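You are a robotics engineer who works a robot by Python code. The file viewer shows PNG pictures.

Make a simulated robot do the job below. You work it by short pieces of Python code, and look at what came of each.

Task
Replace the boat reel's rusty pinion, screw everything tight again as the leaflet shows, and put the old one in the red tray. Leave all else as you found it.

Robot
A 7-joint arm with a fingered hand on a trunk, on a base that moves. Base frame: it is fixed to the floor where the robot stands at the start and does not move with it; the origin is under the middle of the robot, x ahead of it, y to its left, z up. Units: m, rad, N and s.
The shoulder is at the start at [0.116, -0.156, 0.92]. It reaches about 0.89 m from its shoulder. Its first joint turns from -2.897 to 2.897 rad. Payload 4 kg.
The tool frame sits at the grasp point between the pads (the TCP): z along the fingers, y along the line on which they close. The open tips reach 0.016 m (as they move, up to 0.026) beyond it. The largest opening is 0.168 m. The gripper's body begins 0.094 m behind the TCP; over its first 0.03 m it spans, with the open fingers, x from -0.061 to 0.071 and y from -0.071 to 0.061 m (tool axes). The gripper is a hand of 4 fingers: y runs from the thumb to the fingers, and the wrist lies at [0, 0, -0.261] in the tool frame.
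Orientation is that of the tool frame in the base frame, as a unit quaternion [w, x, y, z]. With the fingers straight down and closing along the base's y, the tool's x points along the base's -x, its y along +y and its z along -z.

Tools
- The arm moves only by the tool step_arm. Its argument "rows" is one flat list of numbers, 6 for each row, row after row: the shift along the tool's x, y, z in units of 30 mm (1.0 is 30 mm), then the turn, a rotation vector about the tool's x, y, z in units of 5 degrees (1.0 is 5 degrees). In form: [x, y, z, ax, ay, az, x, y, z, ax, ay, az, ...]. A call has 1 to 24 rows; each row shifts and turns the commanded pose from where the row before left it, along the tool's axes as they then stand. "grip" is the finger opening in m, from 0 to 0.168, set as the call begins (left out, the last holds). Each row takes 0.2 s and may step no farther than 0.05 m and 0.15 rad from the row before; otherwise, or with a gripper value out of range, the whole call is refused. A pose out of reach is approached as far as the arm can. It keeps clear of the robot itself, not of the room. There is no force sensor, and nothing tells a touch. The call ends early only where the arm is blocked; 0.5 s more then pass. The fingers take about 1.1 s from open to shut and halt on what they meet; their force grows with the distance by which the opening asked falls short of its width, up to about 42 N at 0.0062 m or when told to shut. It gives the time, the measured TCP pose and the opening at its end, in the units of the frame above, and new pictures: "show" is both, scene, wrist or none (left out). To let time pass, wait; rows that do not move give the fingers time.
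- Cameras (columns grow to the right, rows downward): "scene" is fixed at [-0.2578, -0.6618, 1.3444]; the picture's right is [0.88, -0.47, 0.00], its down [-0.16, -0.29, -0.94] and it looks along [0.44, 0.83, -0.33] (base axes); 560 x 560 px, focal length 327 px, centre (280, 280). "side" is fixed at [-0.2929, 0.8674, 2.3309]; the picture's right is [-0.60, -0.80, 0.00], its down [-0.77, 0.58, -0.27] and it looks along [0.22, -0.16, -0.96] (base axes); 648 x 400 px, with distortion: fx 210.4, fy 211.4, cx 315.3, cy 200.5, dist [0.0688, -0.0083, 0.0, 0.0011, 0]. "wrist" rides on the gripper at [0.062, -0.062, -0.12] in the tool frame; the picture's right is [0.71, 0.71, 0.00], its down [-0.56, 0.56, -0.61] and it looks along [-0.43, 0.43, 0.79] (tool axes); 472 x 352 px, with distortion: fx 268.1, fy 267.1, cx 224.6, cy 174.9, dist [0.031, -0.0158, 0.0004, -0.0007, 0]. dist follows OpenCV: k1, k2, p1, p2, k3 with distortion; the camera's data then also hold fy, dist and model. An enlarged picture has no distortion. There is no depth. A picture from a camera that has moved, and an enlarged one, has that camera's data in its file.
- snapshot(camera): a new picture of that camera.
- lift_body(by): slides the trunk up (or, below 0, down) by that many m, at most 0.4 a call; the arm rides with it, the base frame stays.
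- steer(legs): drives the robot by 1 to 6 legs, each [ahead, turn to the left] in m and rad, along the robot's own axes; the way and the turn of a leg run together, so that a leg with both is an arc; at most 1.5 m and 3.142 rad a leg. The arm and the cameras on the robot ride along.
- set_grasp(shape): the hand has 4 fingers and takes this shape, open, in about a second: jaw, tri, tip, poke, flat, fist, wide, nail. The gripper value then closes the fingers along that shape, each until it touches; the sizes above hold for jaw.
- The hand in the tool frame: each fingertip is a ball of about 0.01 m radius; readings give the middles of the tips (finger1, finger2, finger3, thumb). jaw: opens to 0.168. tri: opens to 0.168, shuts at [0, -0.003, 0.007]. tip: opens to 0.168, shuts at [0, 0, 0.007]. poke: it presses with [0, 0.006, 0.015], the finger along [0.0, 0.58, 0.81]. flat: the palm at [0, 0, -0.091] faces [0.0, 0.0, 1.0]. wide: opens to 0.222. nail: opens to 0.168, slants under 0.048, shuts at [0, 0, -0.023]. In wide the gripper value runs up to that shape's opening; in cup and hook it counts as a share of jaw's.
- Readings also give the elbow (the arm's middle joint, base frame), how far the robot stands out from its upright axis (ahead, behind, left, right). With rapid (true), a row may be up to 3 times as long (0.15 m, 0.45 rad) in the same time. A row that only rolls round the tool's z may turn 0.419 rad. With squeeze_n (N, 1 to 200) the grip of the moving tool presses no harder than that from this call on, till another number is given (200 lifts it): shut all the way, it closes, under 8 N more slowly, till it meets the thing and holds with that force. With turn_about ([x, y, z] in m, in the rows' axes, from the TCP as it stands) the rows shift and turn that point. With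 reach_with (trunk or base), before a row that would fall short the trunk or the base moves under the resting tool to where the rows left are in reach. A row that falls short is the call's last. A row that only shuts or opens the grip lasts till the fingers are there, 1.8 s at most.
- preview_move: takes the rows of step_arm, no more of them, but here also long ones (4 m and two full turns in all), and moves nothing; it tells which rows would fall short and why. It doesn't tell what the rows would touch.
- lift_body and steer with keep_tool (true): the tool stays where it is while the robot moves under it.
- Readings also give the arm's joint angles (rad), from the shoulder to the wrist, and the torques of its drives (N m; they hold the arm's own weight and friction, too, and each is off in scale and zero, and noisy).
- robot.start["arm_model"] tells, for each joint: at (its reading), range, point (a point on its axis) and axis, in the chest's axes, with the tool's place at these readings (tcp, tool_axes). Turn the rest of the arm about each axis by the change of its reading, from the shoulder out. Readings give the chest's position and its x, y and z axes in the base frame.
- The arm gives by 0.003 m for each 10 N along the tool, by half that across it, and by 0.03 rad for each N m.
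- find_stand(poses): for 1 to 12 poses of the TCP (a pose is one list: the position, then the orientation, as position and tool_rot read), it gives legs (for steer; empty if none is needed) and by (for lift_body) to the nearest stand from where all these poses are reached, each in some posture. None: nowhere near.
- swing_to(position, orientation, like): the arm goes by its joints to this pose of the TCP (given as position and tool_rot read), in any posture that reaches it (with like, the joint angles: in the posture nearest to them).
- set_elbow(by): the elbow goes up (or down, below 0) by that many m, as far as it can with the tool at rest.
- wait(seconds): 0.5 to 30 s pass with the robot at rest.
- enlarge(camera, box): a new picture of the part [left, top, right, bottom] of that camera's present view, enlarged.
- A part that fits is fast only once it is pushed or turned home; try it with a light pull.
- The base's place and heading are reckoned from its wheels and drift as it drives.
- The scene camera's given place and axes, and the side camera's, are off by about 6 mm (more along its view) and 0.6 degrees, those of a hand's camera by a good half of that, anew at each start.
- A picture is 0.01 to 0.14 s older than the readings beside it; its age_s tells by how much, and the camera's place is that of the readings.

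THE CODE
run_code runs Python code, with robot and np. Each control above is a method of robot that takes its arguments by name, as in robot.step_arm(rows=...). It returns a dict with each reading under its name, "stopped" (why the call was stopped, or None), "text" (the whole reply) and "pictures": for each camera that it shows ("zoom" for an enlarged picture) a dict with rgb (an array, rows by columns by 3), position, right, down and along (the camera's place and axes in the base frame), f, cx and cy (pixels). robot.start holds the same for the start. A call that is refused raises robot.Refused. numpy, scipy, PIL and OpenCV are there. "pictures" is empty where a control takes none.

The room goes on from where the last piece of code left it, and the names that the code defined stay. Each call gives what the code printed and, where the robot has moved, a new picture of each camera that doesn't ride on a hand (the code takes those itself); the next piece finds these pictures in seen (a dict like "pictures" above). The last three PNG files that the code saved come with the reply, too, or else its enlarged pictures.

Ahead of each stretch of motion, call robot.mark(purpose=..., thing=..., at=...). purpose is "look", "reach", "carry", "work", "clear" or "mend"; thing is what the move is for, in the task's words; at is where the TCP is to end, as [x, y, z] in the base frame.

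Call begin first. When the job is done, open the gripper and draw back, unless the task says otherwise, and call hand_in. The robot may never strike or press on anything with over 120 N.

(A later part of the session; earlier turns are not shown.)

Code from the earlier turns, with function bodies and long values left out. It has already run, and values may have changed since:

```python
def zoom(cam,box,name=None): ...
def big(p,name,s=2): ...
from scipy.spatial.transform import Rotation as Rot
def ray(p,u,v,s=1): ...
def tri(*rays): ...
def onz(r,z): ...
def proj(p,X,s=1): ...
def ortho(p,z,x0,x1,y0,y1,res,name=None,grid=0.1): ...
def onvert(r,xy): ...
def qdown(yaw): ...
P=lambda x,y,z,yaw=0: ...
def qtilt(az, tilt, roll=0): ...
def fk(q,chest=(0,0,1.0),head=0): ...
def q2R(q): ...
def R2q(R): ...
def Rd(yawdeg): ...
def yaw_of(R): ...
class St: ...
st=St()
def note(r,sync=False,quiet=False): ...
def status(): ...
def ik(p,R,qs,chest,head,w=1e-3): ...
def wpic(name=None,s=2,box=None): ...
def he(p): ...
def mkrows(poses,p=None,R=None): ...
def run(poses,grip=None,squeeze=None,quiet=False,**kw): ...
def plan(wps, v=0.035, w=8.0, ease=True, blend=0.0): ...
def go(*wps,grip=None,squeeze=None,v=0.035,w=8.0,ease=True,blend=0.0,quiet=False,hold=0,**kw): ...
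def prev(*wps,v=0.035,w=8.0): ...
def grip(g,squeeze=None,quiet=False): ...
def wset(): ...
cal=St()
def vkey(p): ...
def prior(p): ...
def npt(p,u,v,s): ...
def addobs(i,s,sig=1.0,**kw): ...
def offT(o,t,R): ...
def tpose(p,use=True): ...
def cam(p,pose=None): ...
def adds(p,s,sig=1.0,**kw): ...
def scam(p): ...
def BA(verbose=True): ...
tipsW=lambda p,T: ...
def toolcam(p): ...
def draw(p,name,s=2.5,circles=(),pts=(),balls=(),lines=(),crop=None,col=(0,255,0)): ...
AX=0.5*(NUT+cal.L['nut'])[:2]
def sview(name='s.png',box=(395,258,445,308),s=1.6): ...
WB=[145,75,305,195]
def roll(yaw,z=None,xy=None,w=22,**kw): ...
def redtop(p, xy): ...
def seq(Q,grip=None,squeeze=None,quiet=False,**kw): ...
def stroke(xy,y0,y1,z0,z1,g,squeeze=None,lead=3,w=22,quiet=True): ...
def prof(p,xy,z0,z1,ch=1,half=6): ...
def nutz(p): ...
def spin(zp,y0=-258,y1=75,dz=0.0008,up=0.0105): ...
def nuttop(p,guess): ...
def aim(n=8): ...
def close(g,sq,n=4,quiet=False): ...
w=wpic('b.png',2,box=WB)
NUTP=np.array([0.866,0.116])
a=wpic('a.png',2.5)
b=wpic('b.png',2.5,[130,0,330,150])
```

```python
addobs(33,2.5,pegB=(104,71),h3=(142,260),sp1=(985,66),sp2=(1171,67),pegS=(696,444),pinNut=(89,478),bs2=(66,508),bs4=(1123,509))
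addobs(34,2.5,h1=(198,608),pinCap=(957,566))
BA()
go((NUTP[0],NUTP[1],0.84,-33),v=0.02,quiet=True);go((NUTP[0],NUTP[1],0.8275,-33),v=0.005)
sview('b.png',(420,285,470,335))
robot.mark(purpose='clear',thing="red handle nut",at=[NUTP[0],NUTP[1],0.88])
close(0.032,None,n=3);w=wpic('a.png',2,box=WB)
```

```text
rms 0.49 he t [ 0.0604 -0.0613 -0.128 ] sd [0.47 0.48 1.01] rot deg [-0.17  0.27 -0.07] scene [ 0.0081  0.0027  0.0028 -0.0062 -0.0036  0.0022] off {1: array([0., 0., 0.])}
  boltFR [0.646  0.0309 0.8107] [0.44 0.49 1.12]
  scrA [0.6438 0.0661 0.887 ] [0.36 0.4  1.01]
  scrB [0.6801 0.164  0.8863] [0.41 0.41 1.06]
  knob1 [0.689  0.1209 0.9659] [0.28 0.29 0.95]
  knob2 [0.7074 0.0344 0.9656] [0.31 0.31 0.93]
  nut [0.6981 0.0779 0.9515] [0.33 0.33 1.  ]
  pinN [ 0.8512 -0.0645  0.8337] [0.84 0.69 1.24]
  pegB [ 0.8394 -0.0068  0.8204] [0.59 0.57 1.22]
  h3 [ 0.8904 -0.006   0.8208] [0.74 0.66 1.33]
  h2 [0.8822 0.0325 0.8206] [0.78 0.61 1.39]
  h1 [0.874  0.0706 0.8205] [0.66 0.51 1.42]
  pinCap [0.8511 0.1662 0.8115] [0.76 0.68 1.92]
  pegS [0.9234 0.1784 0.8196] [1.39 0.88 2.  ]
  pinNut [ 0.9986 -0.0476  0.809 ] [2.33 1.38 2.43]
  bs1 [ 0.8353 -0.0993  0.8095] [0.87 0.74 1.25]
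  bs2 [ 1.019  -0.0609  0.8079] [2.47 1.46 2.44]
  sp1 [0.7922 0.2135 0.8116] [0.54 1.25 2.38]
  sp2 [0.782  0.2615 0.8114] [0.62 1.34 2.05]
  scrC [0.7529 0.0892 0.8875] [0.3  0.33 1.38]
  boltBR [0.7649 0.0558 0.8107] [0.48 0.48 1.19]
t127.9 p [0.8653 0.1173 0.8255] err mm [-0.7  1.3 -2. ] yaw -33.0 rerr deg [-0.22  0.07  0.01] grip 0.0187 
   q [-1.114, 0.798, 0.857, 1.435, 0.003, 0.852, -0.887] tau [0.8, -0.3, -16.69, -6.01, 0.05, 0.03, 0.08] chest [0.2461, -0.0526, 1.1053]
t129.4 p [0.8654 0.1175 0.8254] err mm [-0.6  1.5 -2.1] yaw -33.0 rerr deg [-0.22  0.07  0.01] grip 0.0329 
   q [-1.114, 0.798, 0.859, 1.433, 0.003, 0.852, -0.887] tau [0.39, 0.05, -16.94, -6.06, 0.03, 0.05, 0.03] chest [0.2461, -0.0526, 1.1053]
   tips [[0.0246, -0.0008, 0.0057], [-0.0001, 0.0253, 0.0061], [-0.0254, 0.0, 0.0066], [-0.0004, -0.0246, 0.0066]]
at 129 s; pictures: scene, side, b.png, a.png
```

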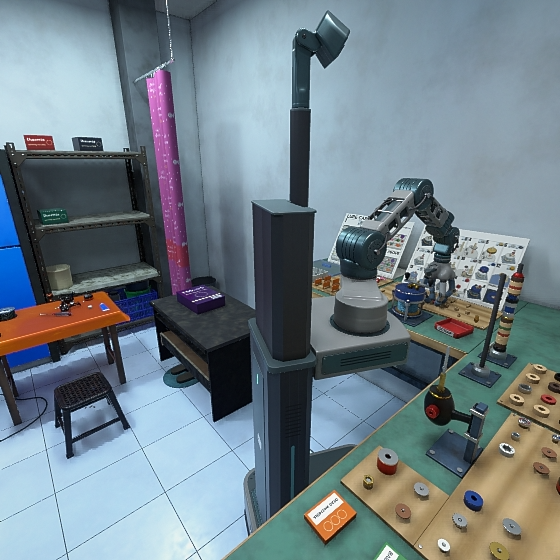

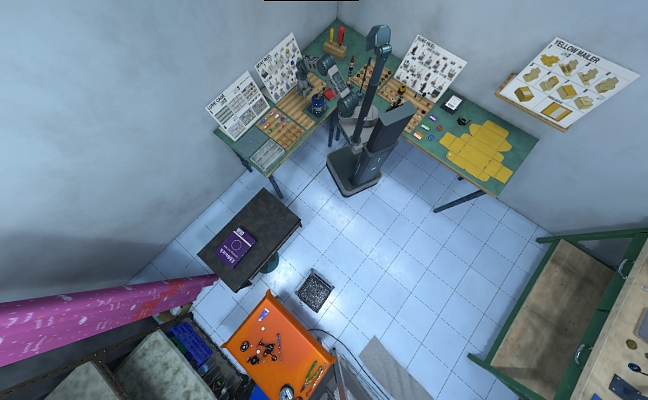

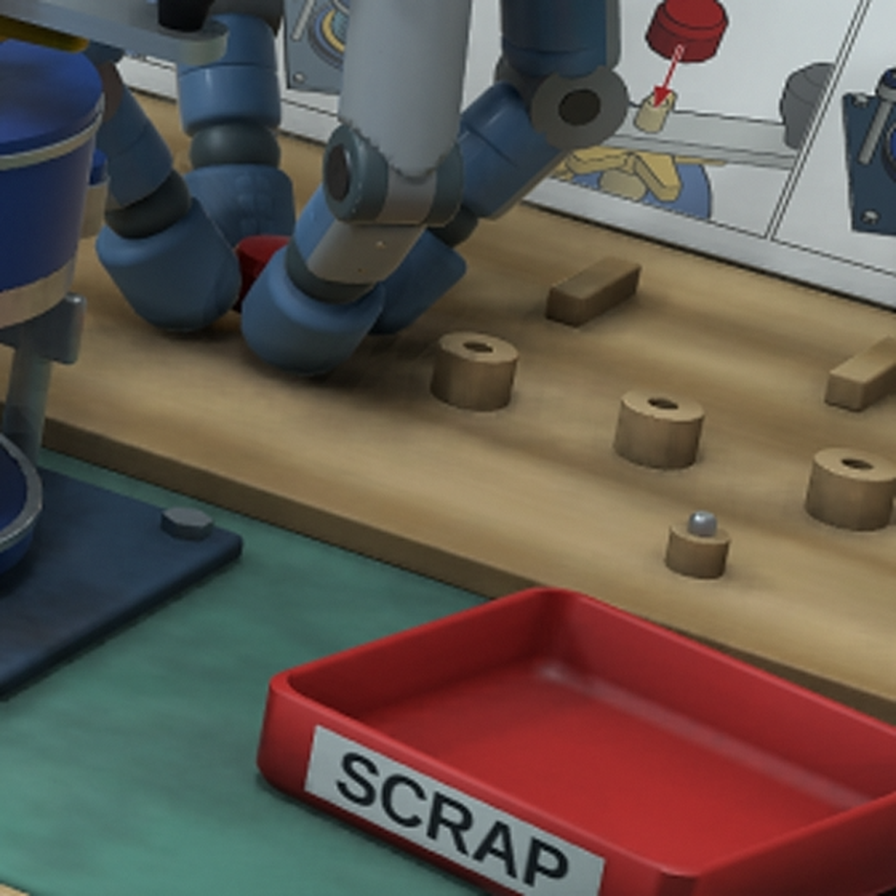

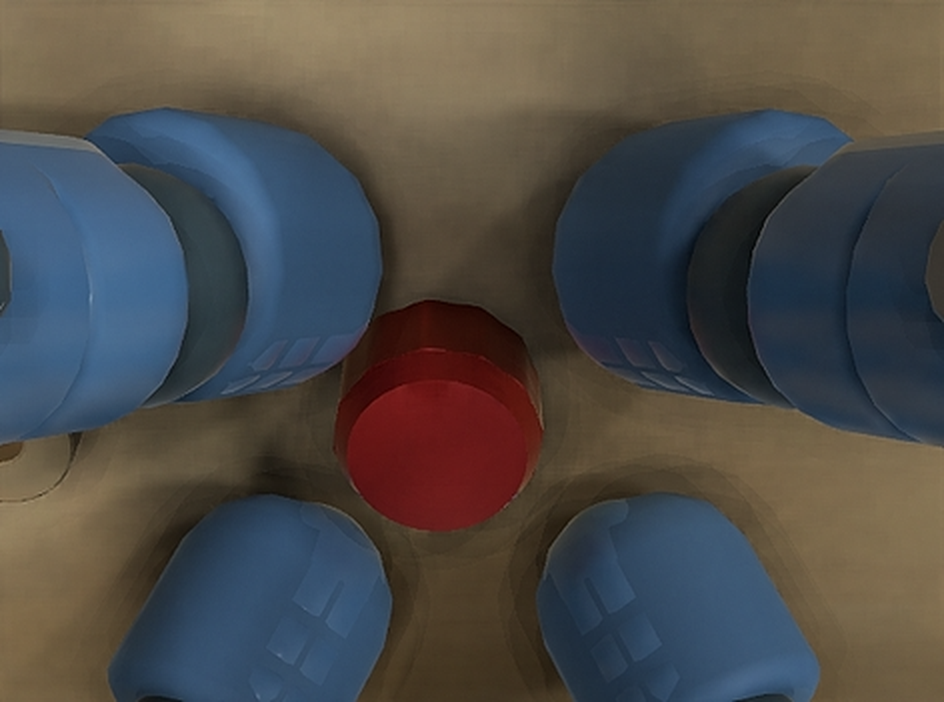

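```python
K1=cal.L['knob1'].copy();K2=cal.L['knob2'].copy();print(K1,K2)
for uv in [(732,503),(750,576),(541,535),(564,605)]: print(onz(ray(cam(st.W[2]),*uv,2.5),0.8165))
seq([[NUTP[0],NUTP[1],z,-33] for z in (0.833,0.845)],quiet=True)
w=wpic(box=WB);nutseen=w
robot.mark(purpose='reach',thing="reel handle, by its knob",at=[K1[0],K1[1],0.961])
go((NUTP[0]-0.005,NUTP[1],0.93,-20),(0.82,0.118,1.005,5),(K1[0]+0.02,K1[1],1.005,50),(K1[0],K1[1],0.99,57),grip=0.034,v=0.035,blend=0.5)
w=wpic(box=[145,20,305,140]);print(w['id'],aim()[0]);draw(cam(w),'a.png',circles=[(K1,0.006),(np.r_[AX,0.946],0.003)]);sview('b.png');
```

```text
[0.689  0.1209 0.9659] [0.7074 0.0344 0.9656]
[0.9259 0.087  0.8165]
[0.9555 0.0931 0.8165]
[0.939  0.0285 0.8165]
[0.9682 0.0343 0.8165]
t133.6 p [0.689  0.1189 0.989 ] err mm [ 0. -2. -1.] yaw 57.0 rerr deg [ 0.16 -0.05 -0.03] grip 0.0335 
   q [-1.255, 0.922, 0.009, 2.101, -0.002, 1.028, -2.435] tau [0.84, -0.26, -8.58, -6.7, 0.13, 0.03, 0.04] chest [0.2462, -0.0526, 1.1054]
37 [0.6891 0.1219 0.9896]
at 134 s; pictures: scene, side, a.png, b.png
```

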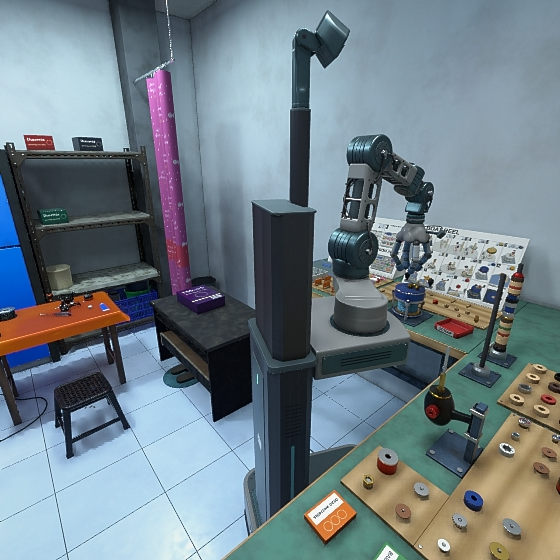

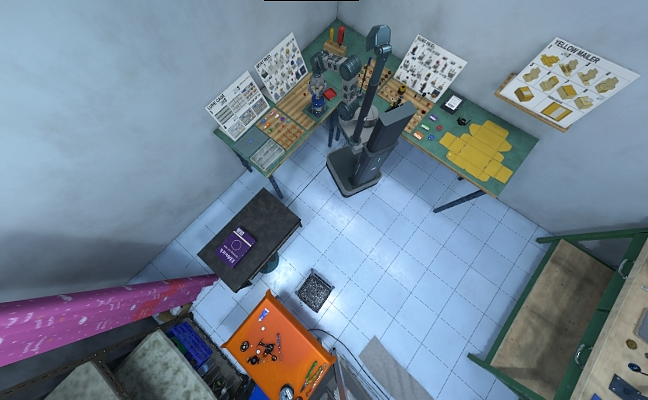

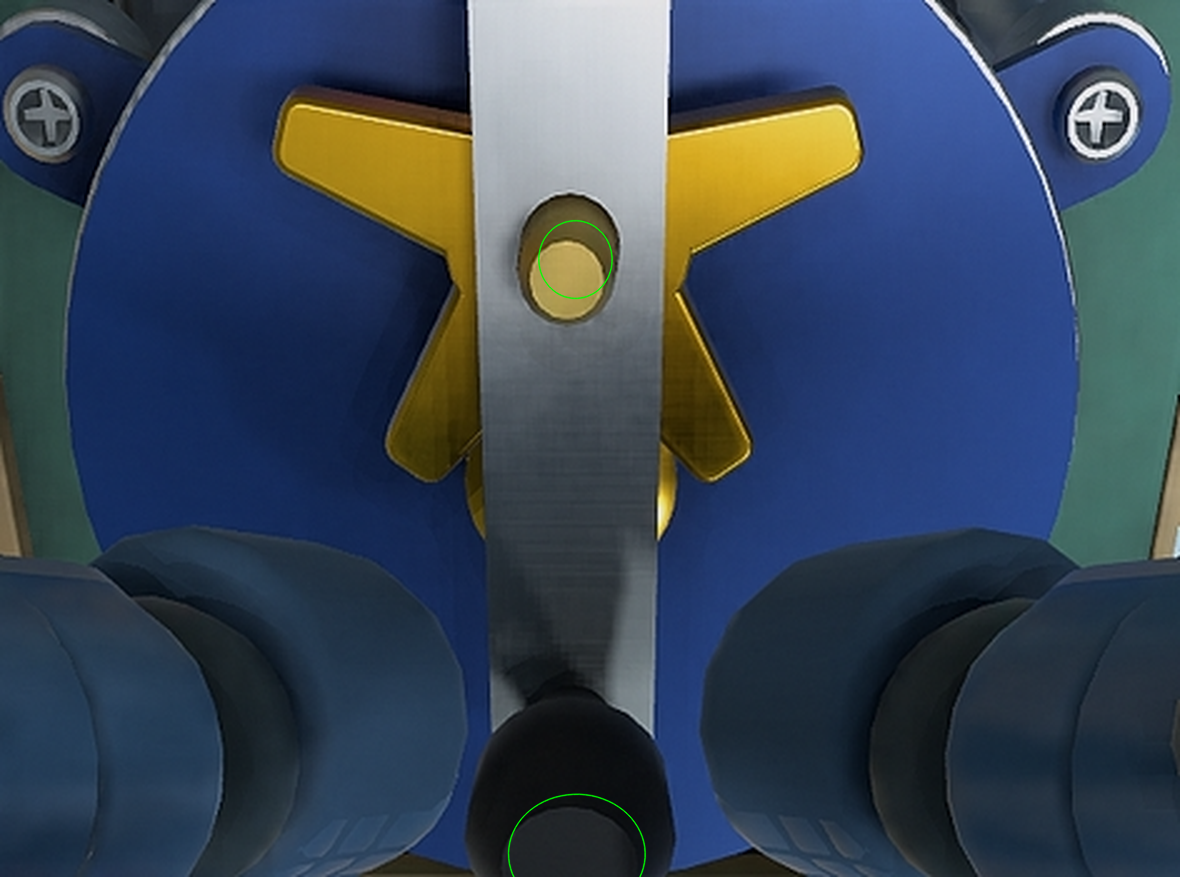

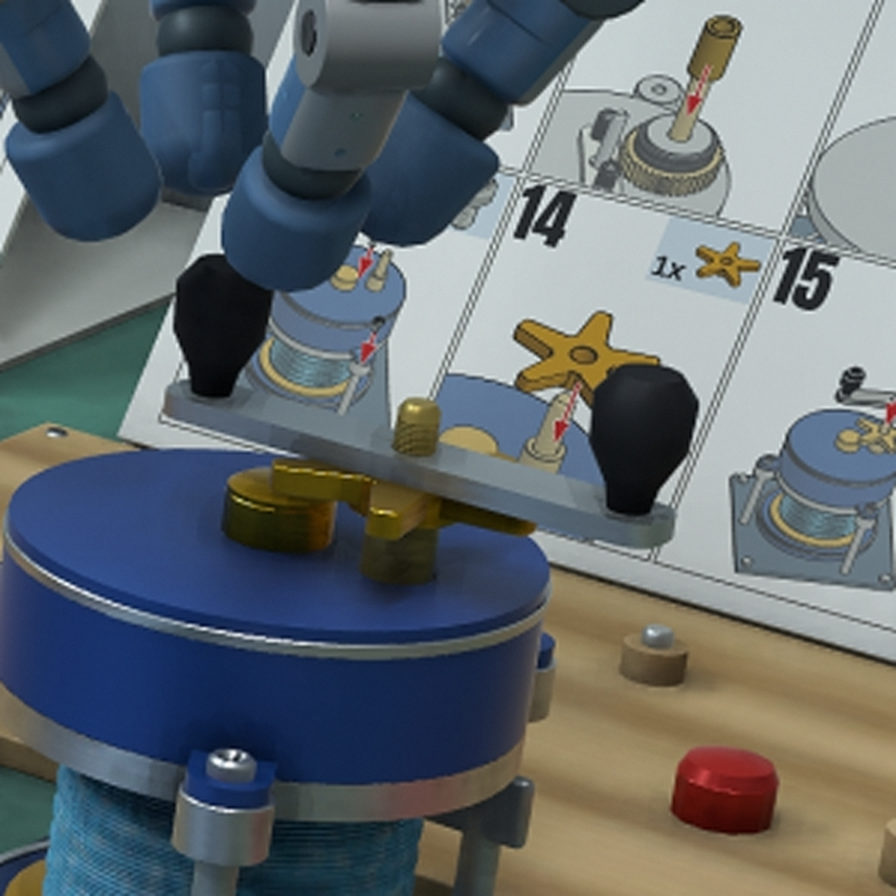

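```python
addobs(37,2.5,shaft=(567,280),scrC=(44,117),scrA=(1102,120))
s_=zoom('scene',[395,258,445,308]);adds(s_,1.6,shaft=(419,404))
BA(['shaft','scrA','scrC','knob1','nut'])
def verr(p=None):
    p=st.W[-1] if p is None else p;t,R=tpose(p);print('vision TCP',t,'minus cmd mm',np.round((t-p['cp'])*1e3,2),'rot',np.degrees(Rot.from_matrix(R@p['cR'].T).as_rotvec()).round(2));return t-p['cp']
e=verr()
for uv in [(400,452),(435,456),(416,480),(416,459)]: print(onvert(ray(scam(s_),*uv,1.6),AX))
```

```text
rms 0.49 he t [ 0.0605 -0.0613 -0.1281] sd [0.44 0.44 1.  ] rot deg [-0.17  0.26 -0.04] scene [ 0.0077  0.0034  0.0025 -0.0059 -0.003   0.0024] off {1: array([0., 0., 0.])}
  scrA [0.6437 0.0663 0.887 ] [0.32 0.34 0.98]
  knob1 [0.689  0.1211 0.966 ] [0.26 0.26 0.95]
  nut [0.6981 0.078  0.9516] [0.31 0.3  1.  ]
  scrC [0.7529 0.0893 0.8879] [0.28 0.3  1.23]
  shaft [0.6986 0.0782 0.9477] [0.3  0.32 0.94]
vision TCP [0.6885 0.1188 0.9891] minus cmd mm [-0.51 -2.1  -0.92] rot [ 0.08 -0.1  -0.07]
[0.6968 0.0795 0.9374]
[0.7008 0.0744 0.9375]
[0.6991 0.0766 0.932 ]
[0.6988 0.0771 0.9363]
at 134 s; pictures: 248_zoom.png
```

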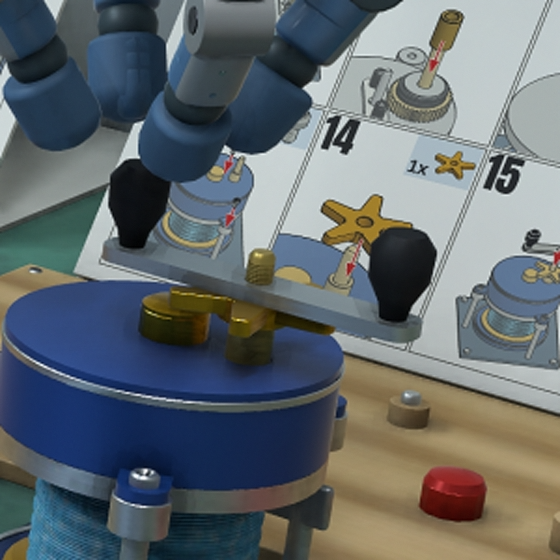

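```python
AX=np.array([0.6984,0.0780]);K1=cal.L['knob1'].copy()
go((K1[0]+0.0003,K1[1]+0.0012,0.975,57),(K1[0]+0.0003,K1[1]+0.0012,0.9625,57),v=0.008)
HB=[145,45,305,165]
w=wpic(box=HB);draw(cam(w),'a.png',circles=[(K1,0.006),(cal.L['shaft'],0.003)]);print(w['id'])
```

```text
t135.1 p [0.6893 0.1233 0.9605] err mm [ 0.  1. -2.] yaw 56.9 rerr deg [ 0.05 -0.1  -0.13] grip 0.0335 
   q [-1.257, 0.909, 0.066, 2.145, 0.0, 0.93, -2.419] tau [0.66, -0.12, -9.42, -6.39, 0.06, -0.1, 0.05] chest [0.2461, -0.0526, 1.1053]
38
at 135 s; pictures: scene, side, a.png
```

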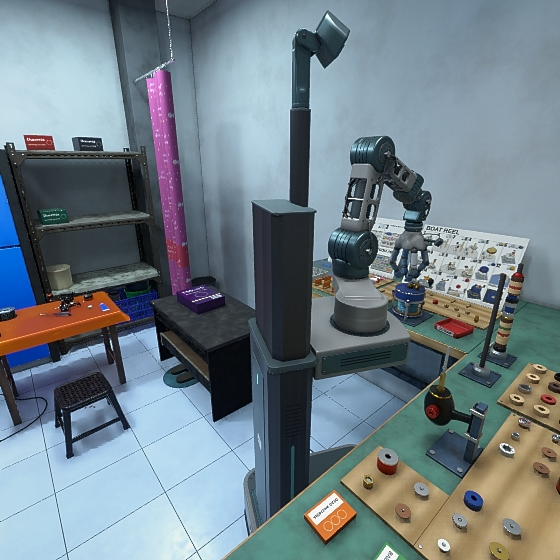

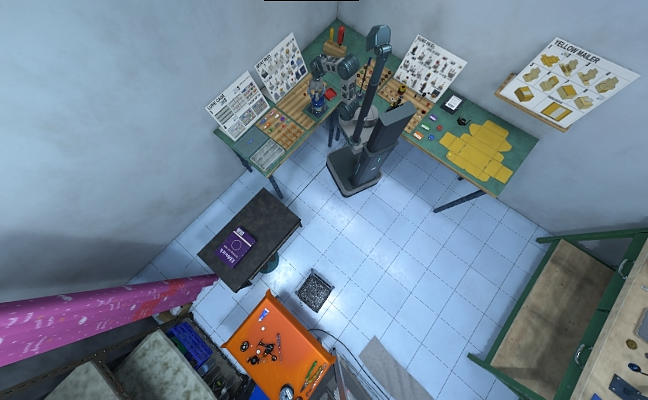

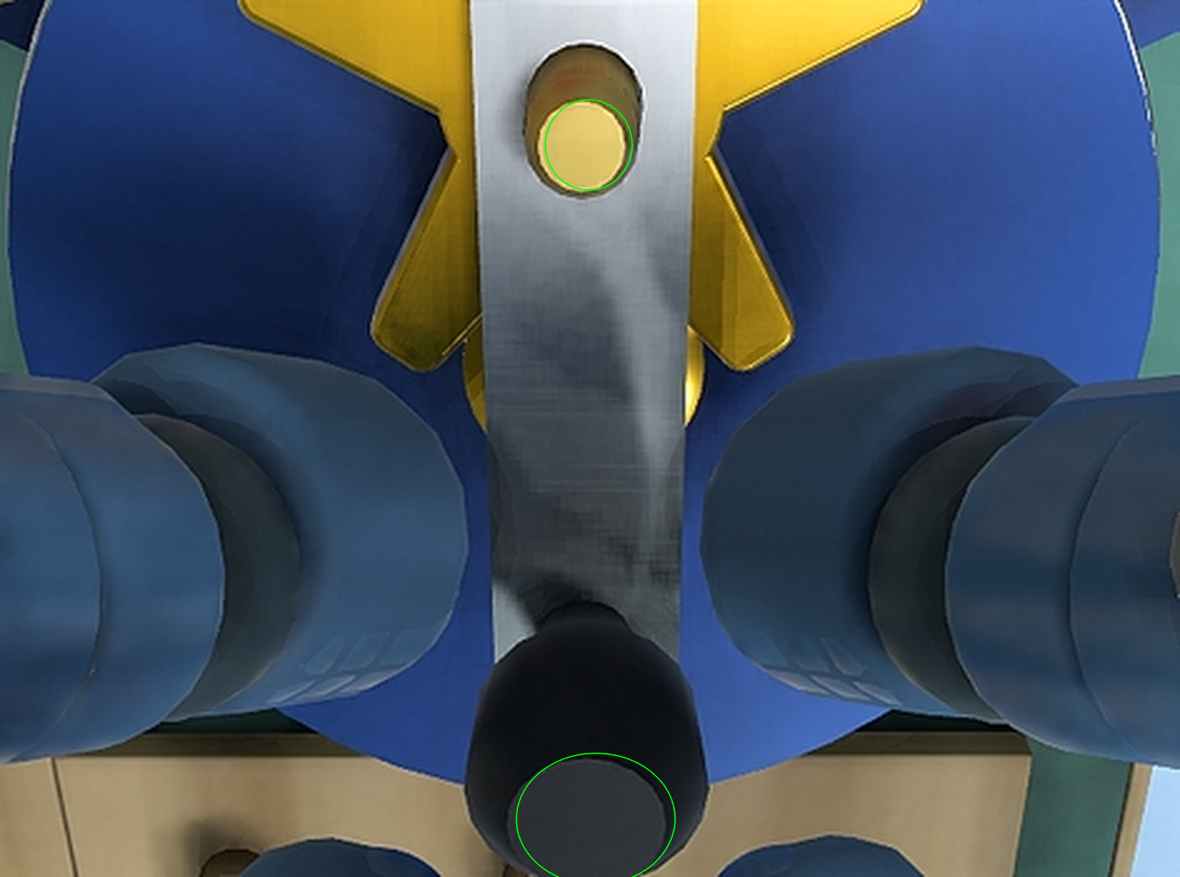

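```python
def sync(show=True):
    a=aim(4)[0]
    if show: print('aim - record mm',np.round((a-st.p)*1e3,1))
    st.p=a.copy()
sync()
seq([[K1[0],K1[1],0.9618,57]]*1+[[K1[0],K1[1],0.96182,57],[K1[0],K1[1],0.9618,57],[K1[0],K1[1],0.96182,57]],grip=0.006,squeeze=16);print(st.r['fingertips'])
hgrip=wpic('a.png',2,box=HB);st.hgrip=(st.p.copy(),np.array(st.r['position']))
robot.mark(purpose='carry',thing="reel handle, to its rests on the board",at=[0.937,0.104,0.846])
go((K1[0],K1[1],0.970,57),v=0.003)
w=wpic('b.png',2,box=HB);sview('c.png');
```

```text
aim - record mm [ 0.1  0.9 -0.4]
t136.4 p [0.6886 0.121  0.962 ] err mm [-0.4 -0.1  0.2] yaw 56.9 rerr deg [ 0.16 -0.05 -0.13] grip 0.0137 
   q [-1.255, 0.915, 0.059, 2.154, -0.002, 0.927, -2.426] tau [0.62, 0.04, -9.11, -6.27, -0.01, 0.01, 0.06] chest [0.2461, -0.0526, 1.1053]
[[0.0155, 0.0007, 0.0057], [-0.0001, 0.0158, 0.0071], [-0.0146, 0.0003, 0.0069], [-0.0003, -0.0142, 0.0059]]
t137.5 p [0.6882 0.1223 0.9693] err mm [-0.8  1.2 -0.7] yaw 56.9 rerr deg [ 0.05 -0.1  -0.13] grip 0.0136 
   q [-1.251, 0.909, 0.044, 2.138, -0.002, 0.956, -2.423] tau [0.77, -0.15, -9.16, -6.61, -0.03, 0.02, -0.01] chest [0.2461, -0.0526, 1.1053]
at 138 s; pictures: scene, side, a.png, b.png, c.png
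```

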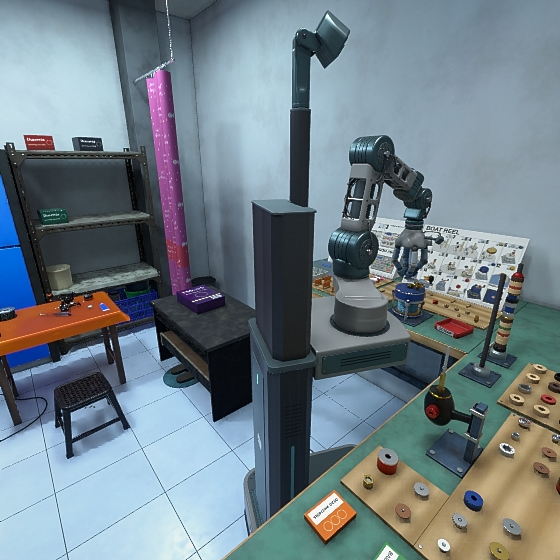

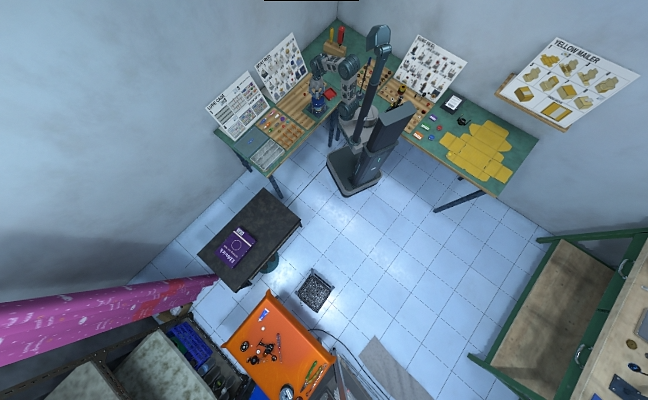

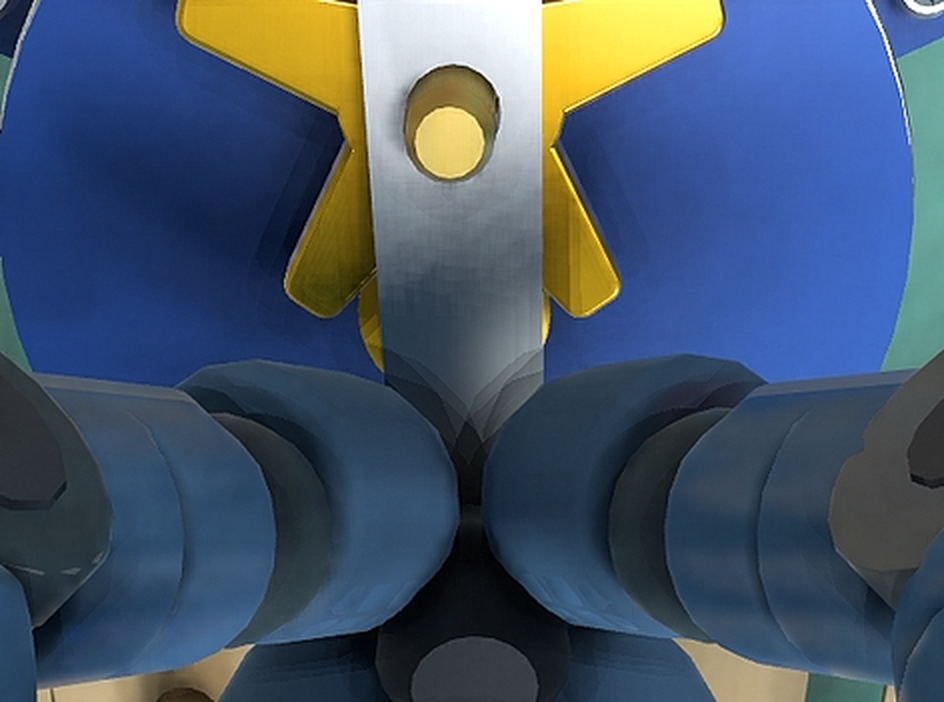

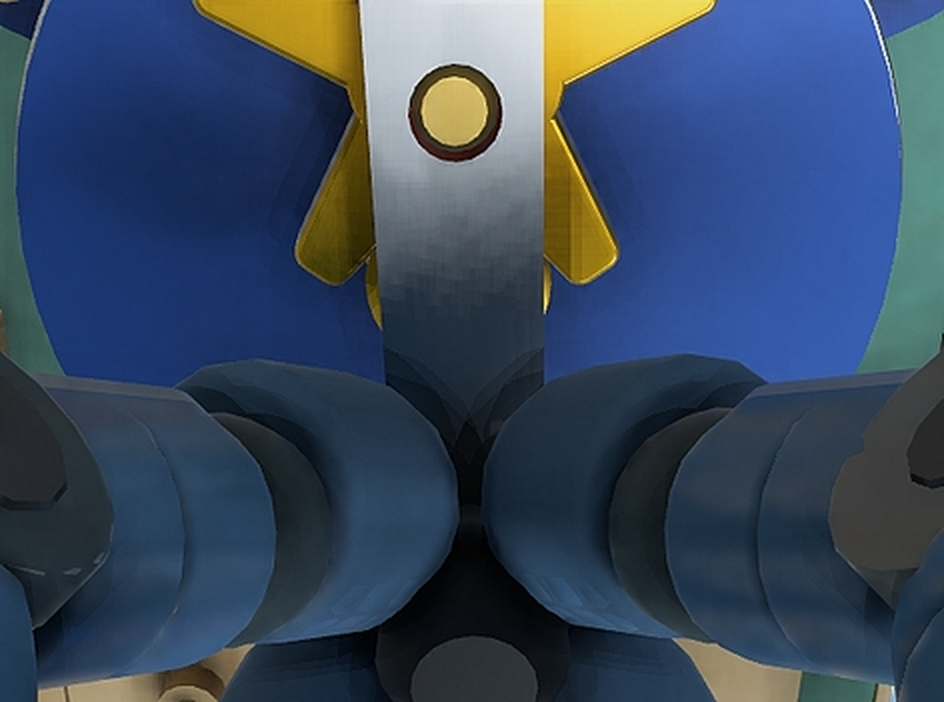

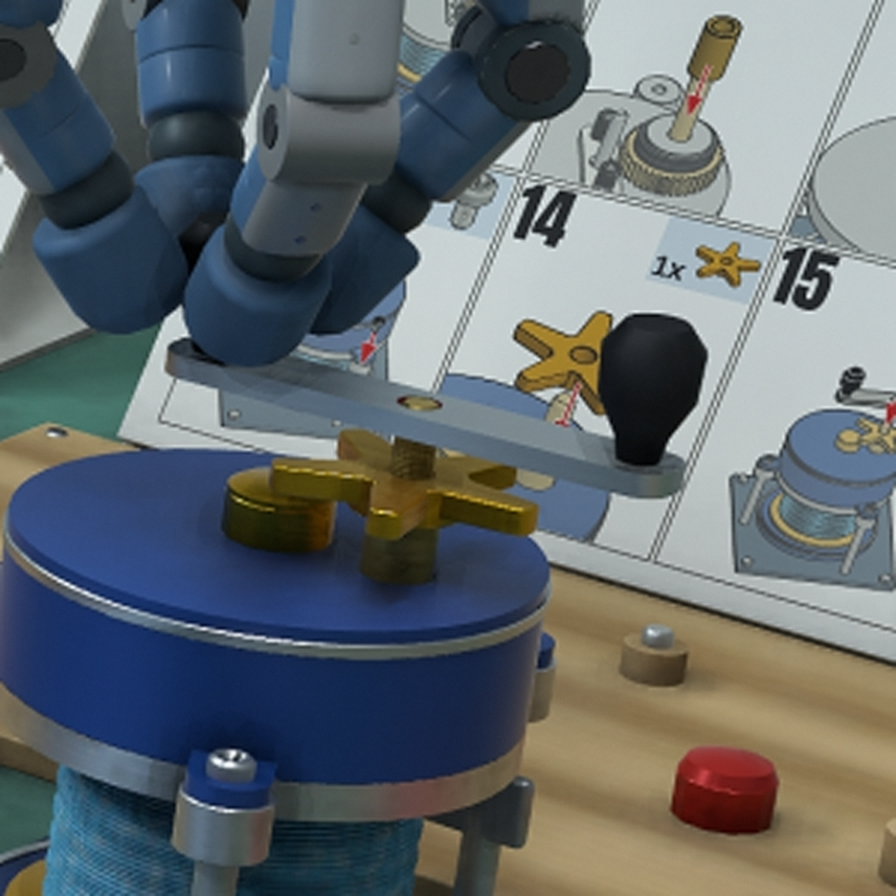

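```python
HP=np.array([0.938,0.104])
go((K1[0],K1[1],0.985,57),v=0.008,quiet=True)
go((K1[0]+0.01,K1[1],1.0,57),(0.83,0.11,0.995,57),(HP[0]-0.01,HP[1],0.92,57),(HP[0],HP[1],0.87,57),v=0.03,blend=0.5)
sync()
w=wpic('a.png',2.5,box=[125,0,325,150]);print(w['id']);s_=sview('b.png',(430,270,490,330),2);
```

```text
t141.4 p [0.9383 0.1022 0.8692] err mm [ 0.3 -1.8 -0.8] yaw 56.7 rerr deg [-0.05  0.1  -0.28] grip 0.0136 
   q [-0.841, 0.501, 0.941, 1.108, 0.0, 1.093, -2.426] tau [-0.27, -0.02, -19.09, -6.66, 0.11, -0.08, 0.0] chest [0.2461, -0.0529, 1.1052]
aim - record mm [-0.  -0.4 -0.3]
41
at 141 s; pictures: scene, side, a.png, b.png
```

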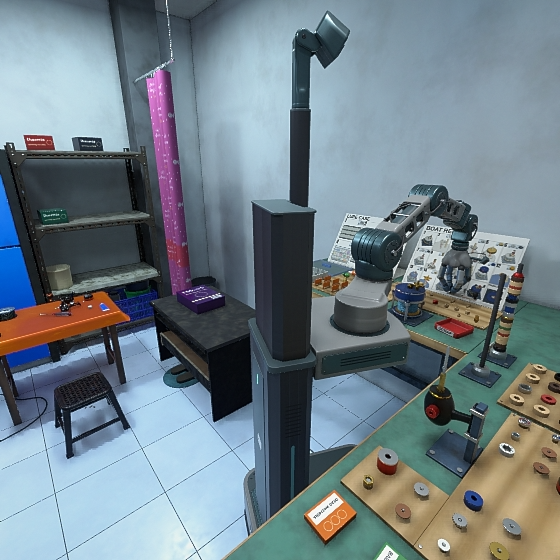

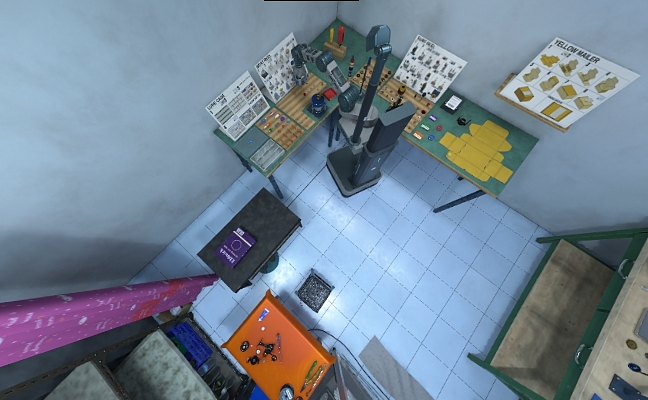

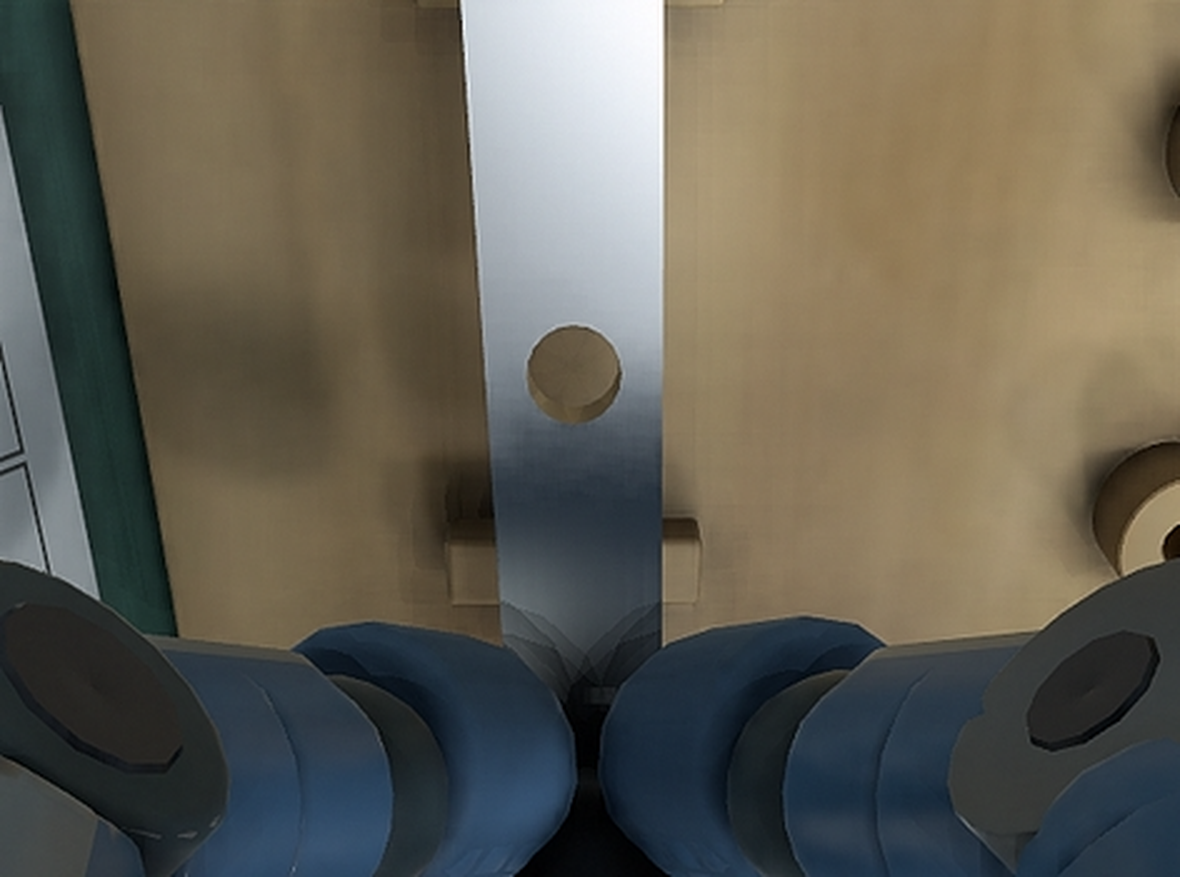

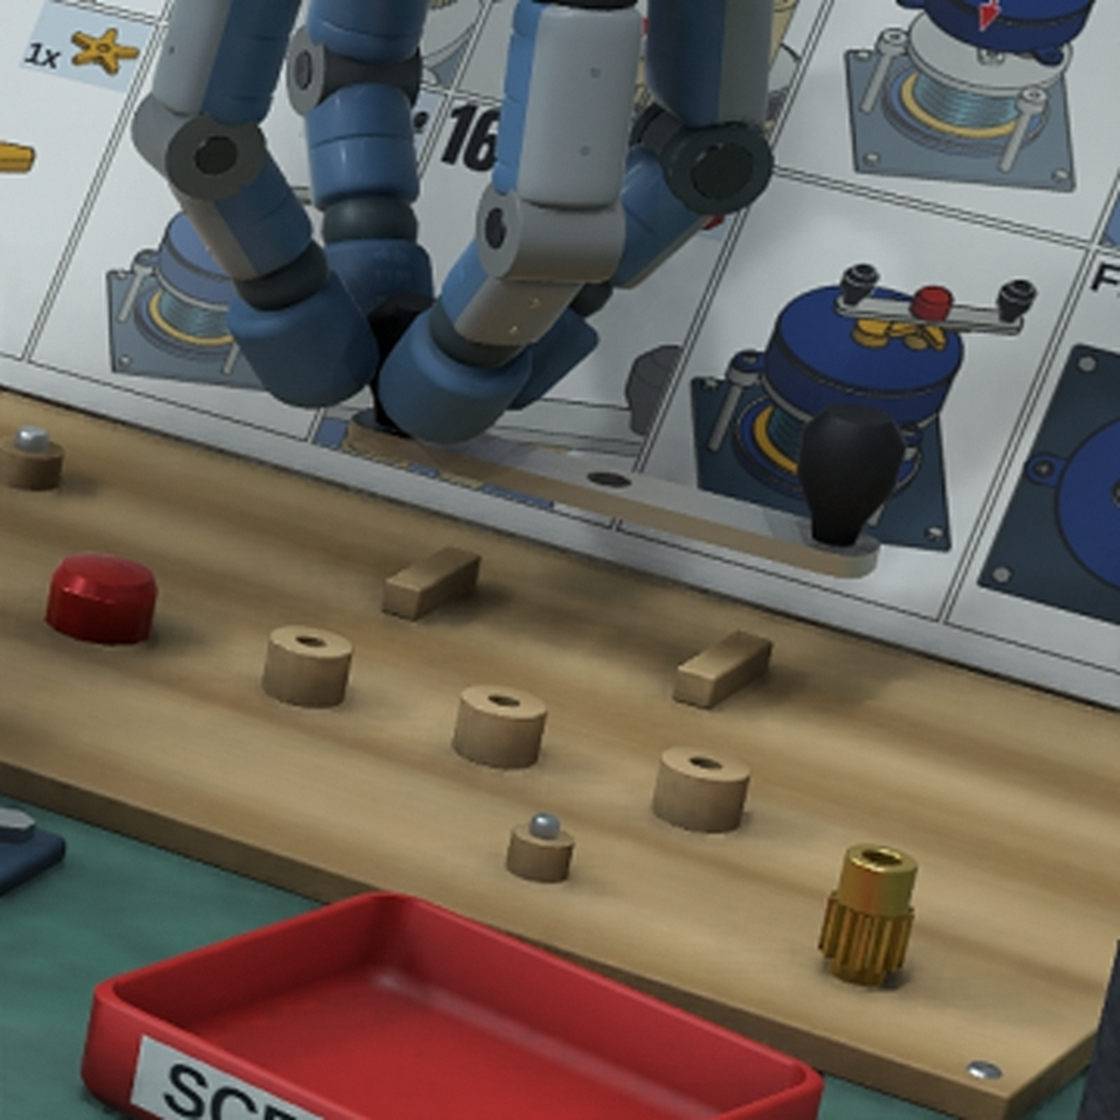

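```python
rt,e=tri(ray(cam(w),574,571,2.5),ray(s_,432,572,2));hh,e2=tri(ray(cam(w),574,373,2.5),ray(s_,609,479,2));print(rt,e,hh,e2,tpose(w)[0])
gap=hh[2]-0.0055-rt[2];print('gap',gap)
zt=st.p[2]-gap
go((HP[0],HP[1],zt+0.006,57),(HP[0],HP[1],zt,57),v=0.007)
sview('b.png',(430,280,490,340),1.6)
```

```text
[0.9407 0.0895 0.8155] [0.0001490334320256195, 0.00014903343202554828] [0.9469 0.0587 0.8473] [1.8242649269323414e-05, 1.824264926949885e-05] [0.9368 0.1018 0.8688]
gap 0.026264514269052963
t142.7 p [0.9379 0.1049 0.8433] err mm [-0.1  0.9 -0.1] yaw 56.9 rerr deg [ 0.05  0.16 -0.13] grip 0.0137 
   q [-0.834, 0.489, 0.991, 1.108, 0.0, 1.044, -2.421] tau [0.65, 0.07, -19.08, -6.91, 0.06, -0.05, 0.03] chest [0.2462, -0.0526, 1.1052]
at 143 s; pictures: scene, side, b.png
```

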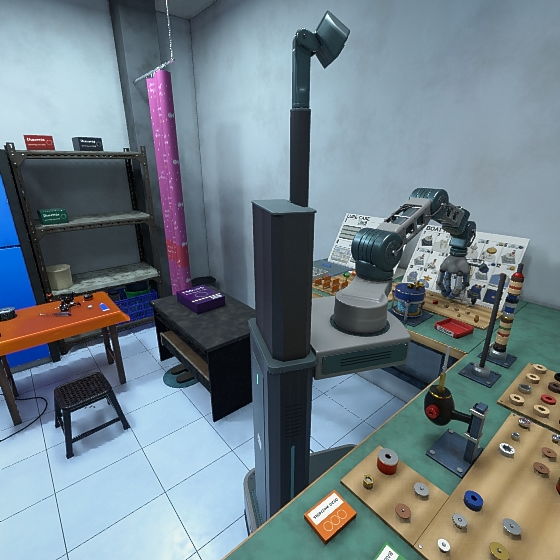

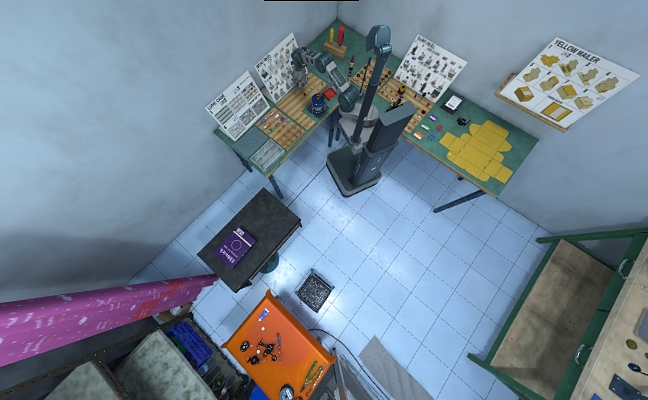

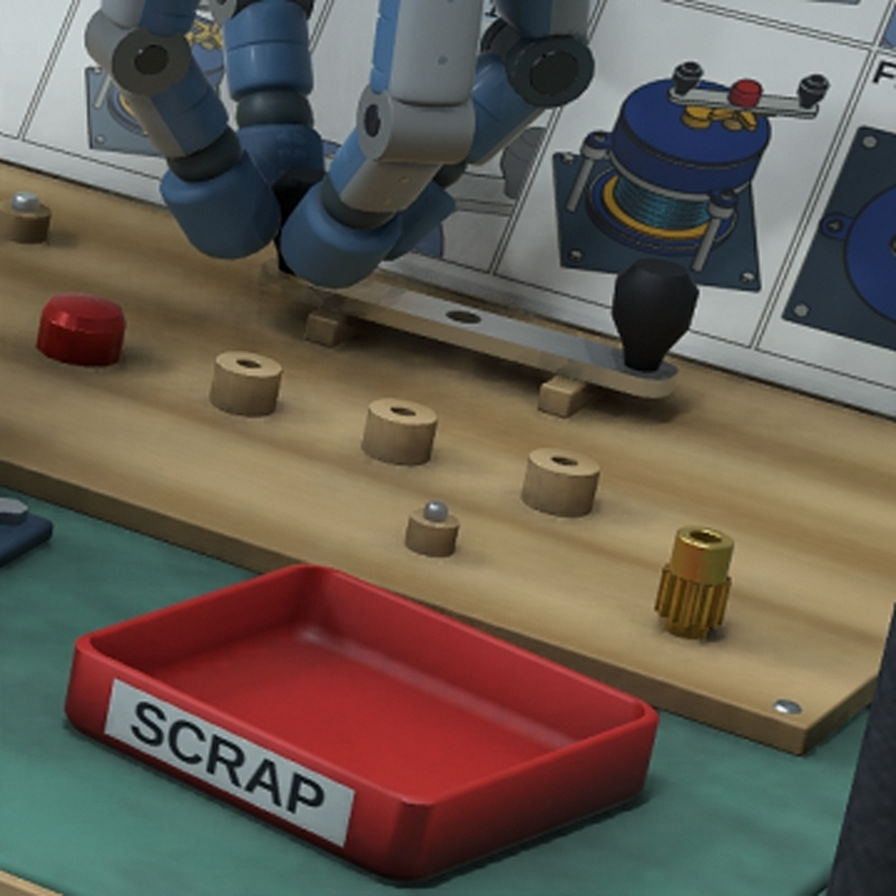

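```python
robot.mark(purpose='clear',thing="reel handle",at=[HP[0],HP[1],0.89])
close(0.034,None,n=3,quiet=True);hrest=wpic(box=HB);st.hrest=st.p.copy()
seq([[HP[0],HP[1],z,57] for z in (0.851,0.865,0.88)],quiet=True)
robot.mark(purpose='reach',thing="star drag",at=[AX[0],AX[1],0.94])
go((HP[0]-0.03,HP[1],0.94,20),(0.80,0.09,1.0,-60),(AX[0]+0.01,AX[1],1.0,-150),(AX[0],AX[1],0.985,-168),grip=0.07,v=0.03,w=8.4,blend=0.5)
sync()
w=wpic('a.png',2.5,box=[145,35,305,155]);print(w['id']);s_=sview('b.png',(395,268,435,308),2);
```

```text
t151.5 p [0.698  0.0791 0.9859] err mm [-0.4  1.1  0.9] yaw -167.9 rerr deg [-0.13  0.1   0.06] grip 0.0707 
   q [-1.501, 1.342, 0.175, 1.913, 0.003, 1.054, 1.312] tau [0.44, 0.2, -11.16, -6.46, 0.07, -0.07, 0.07] chest [0.246, -0.0526, 1.105]
aim - record mm [-0.2 -0.   1. ]
43
at 152 s; pictures: scene, side, a.png, b.png
```

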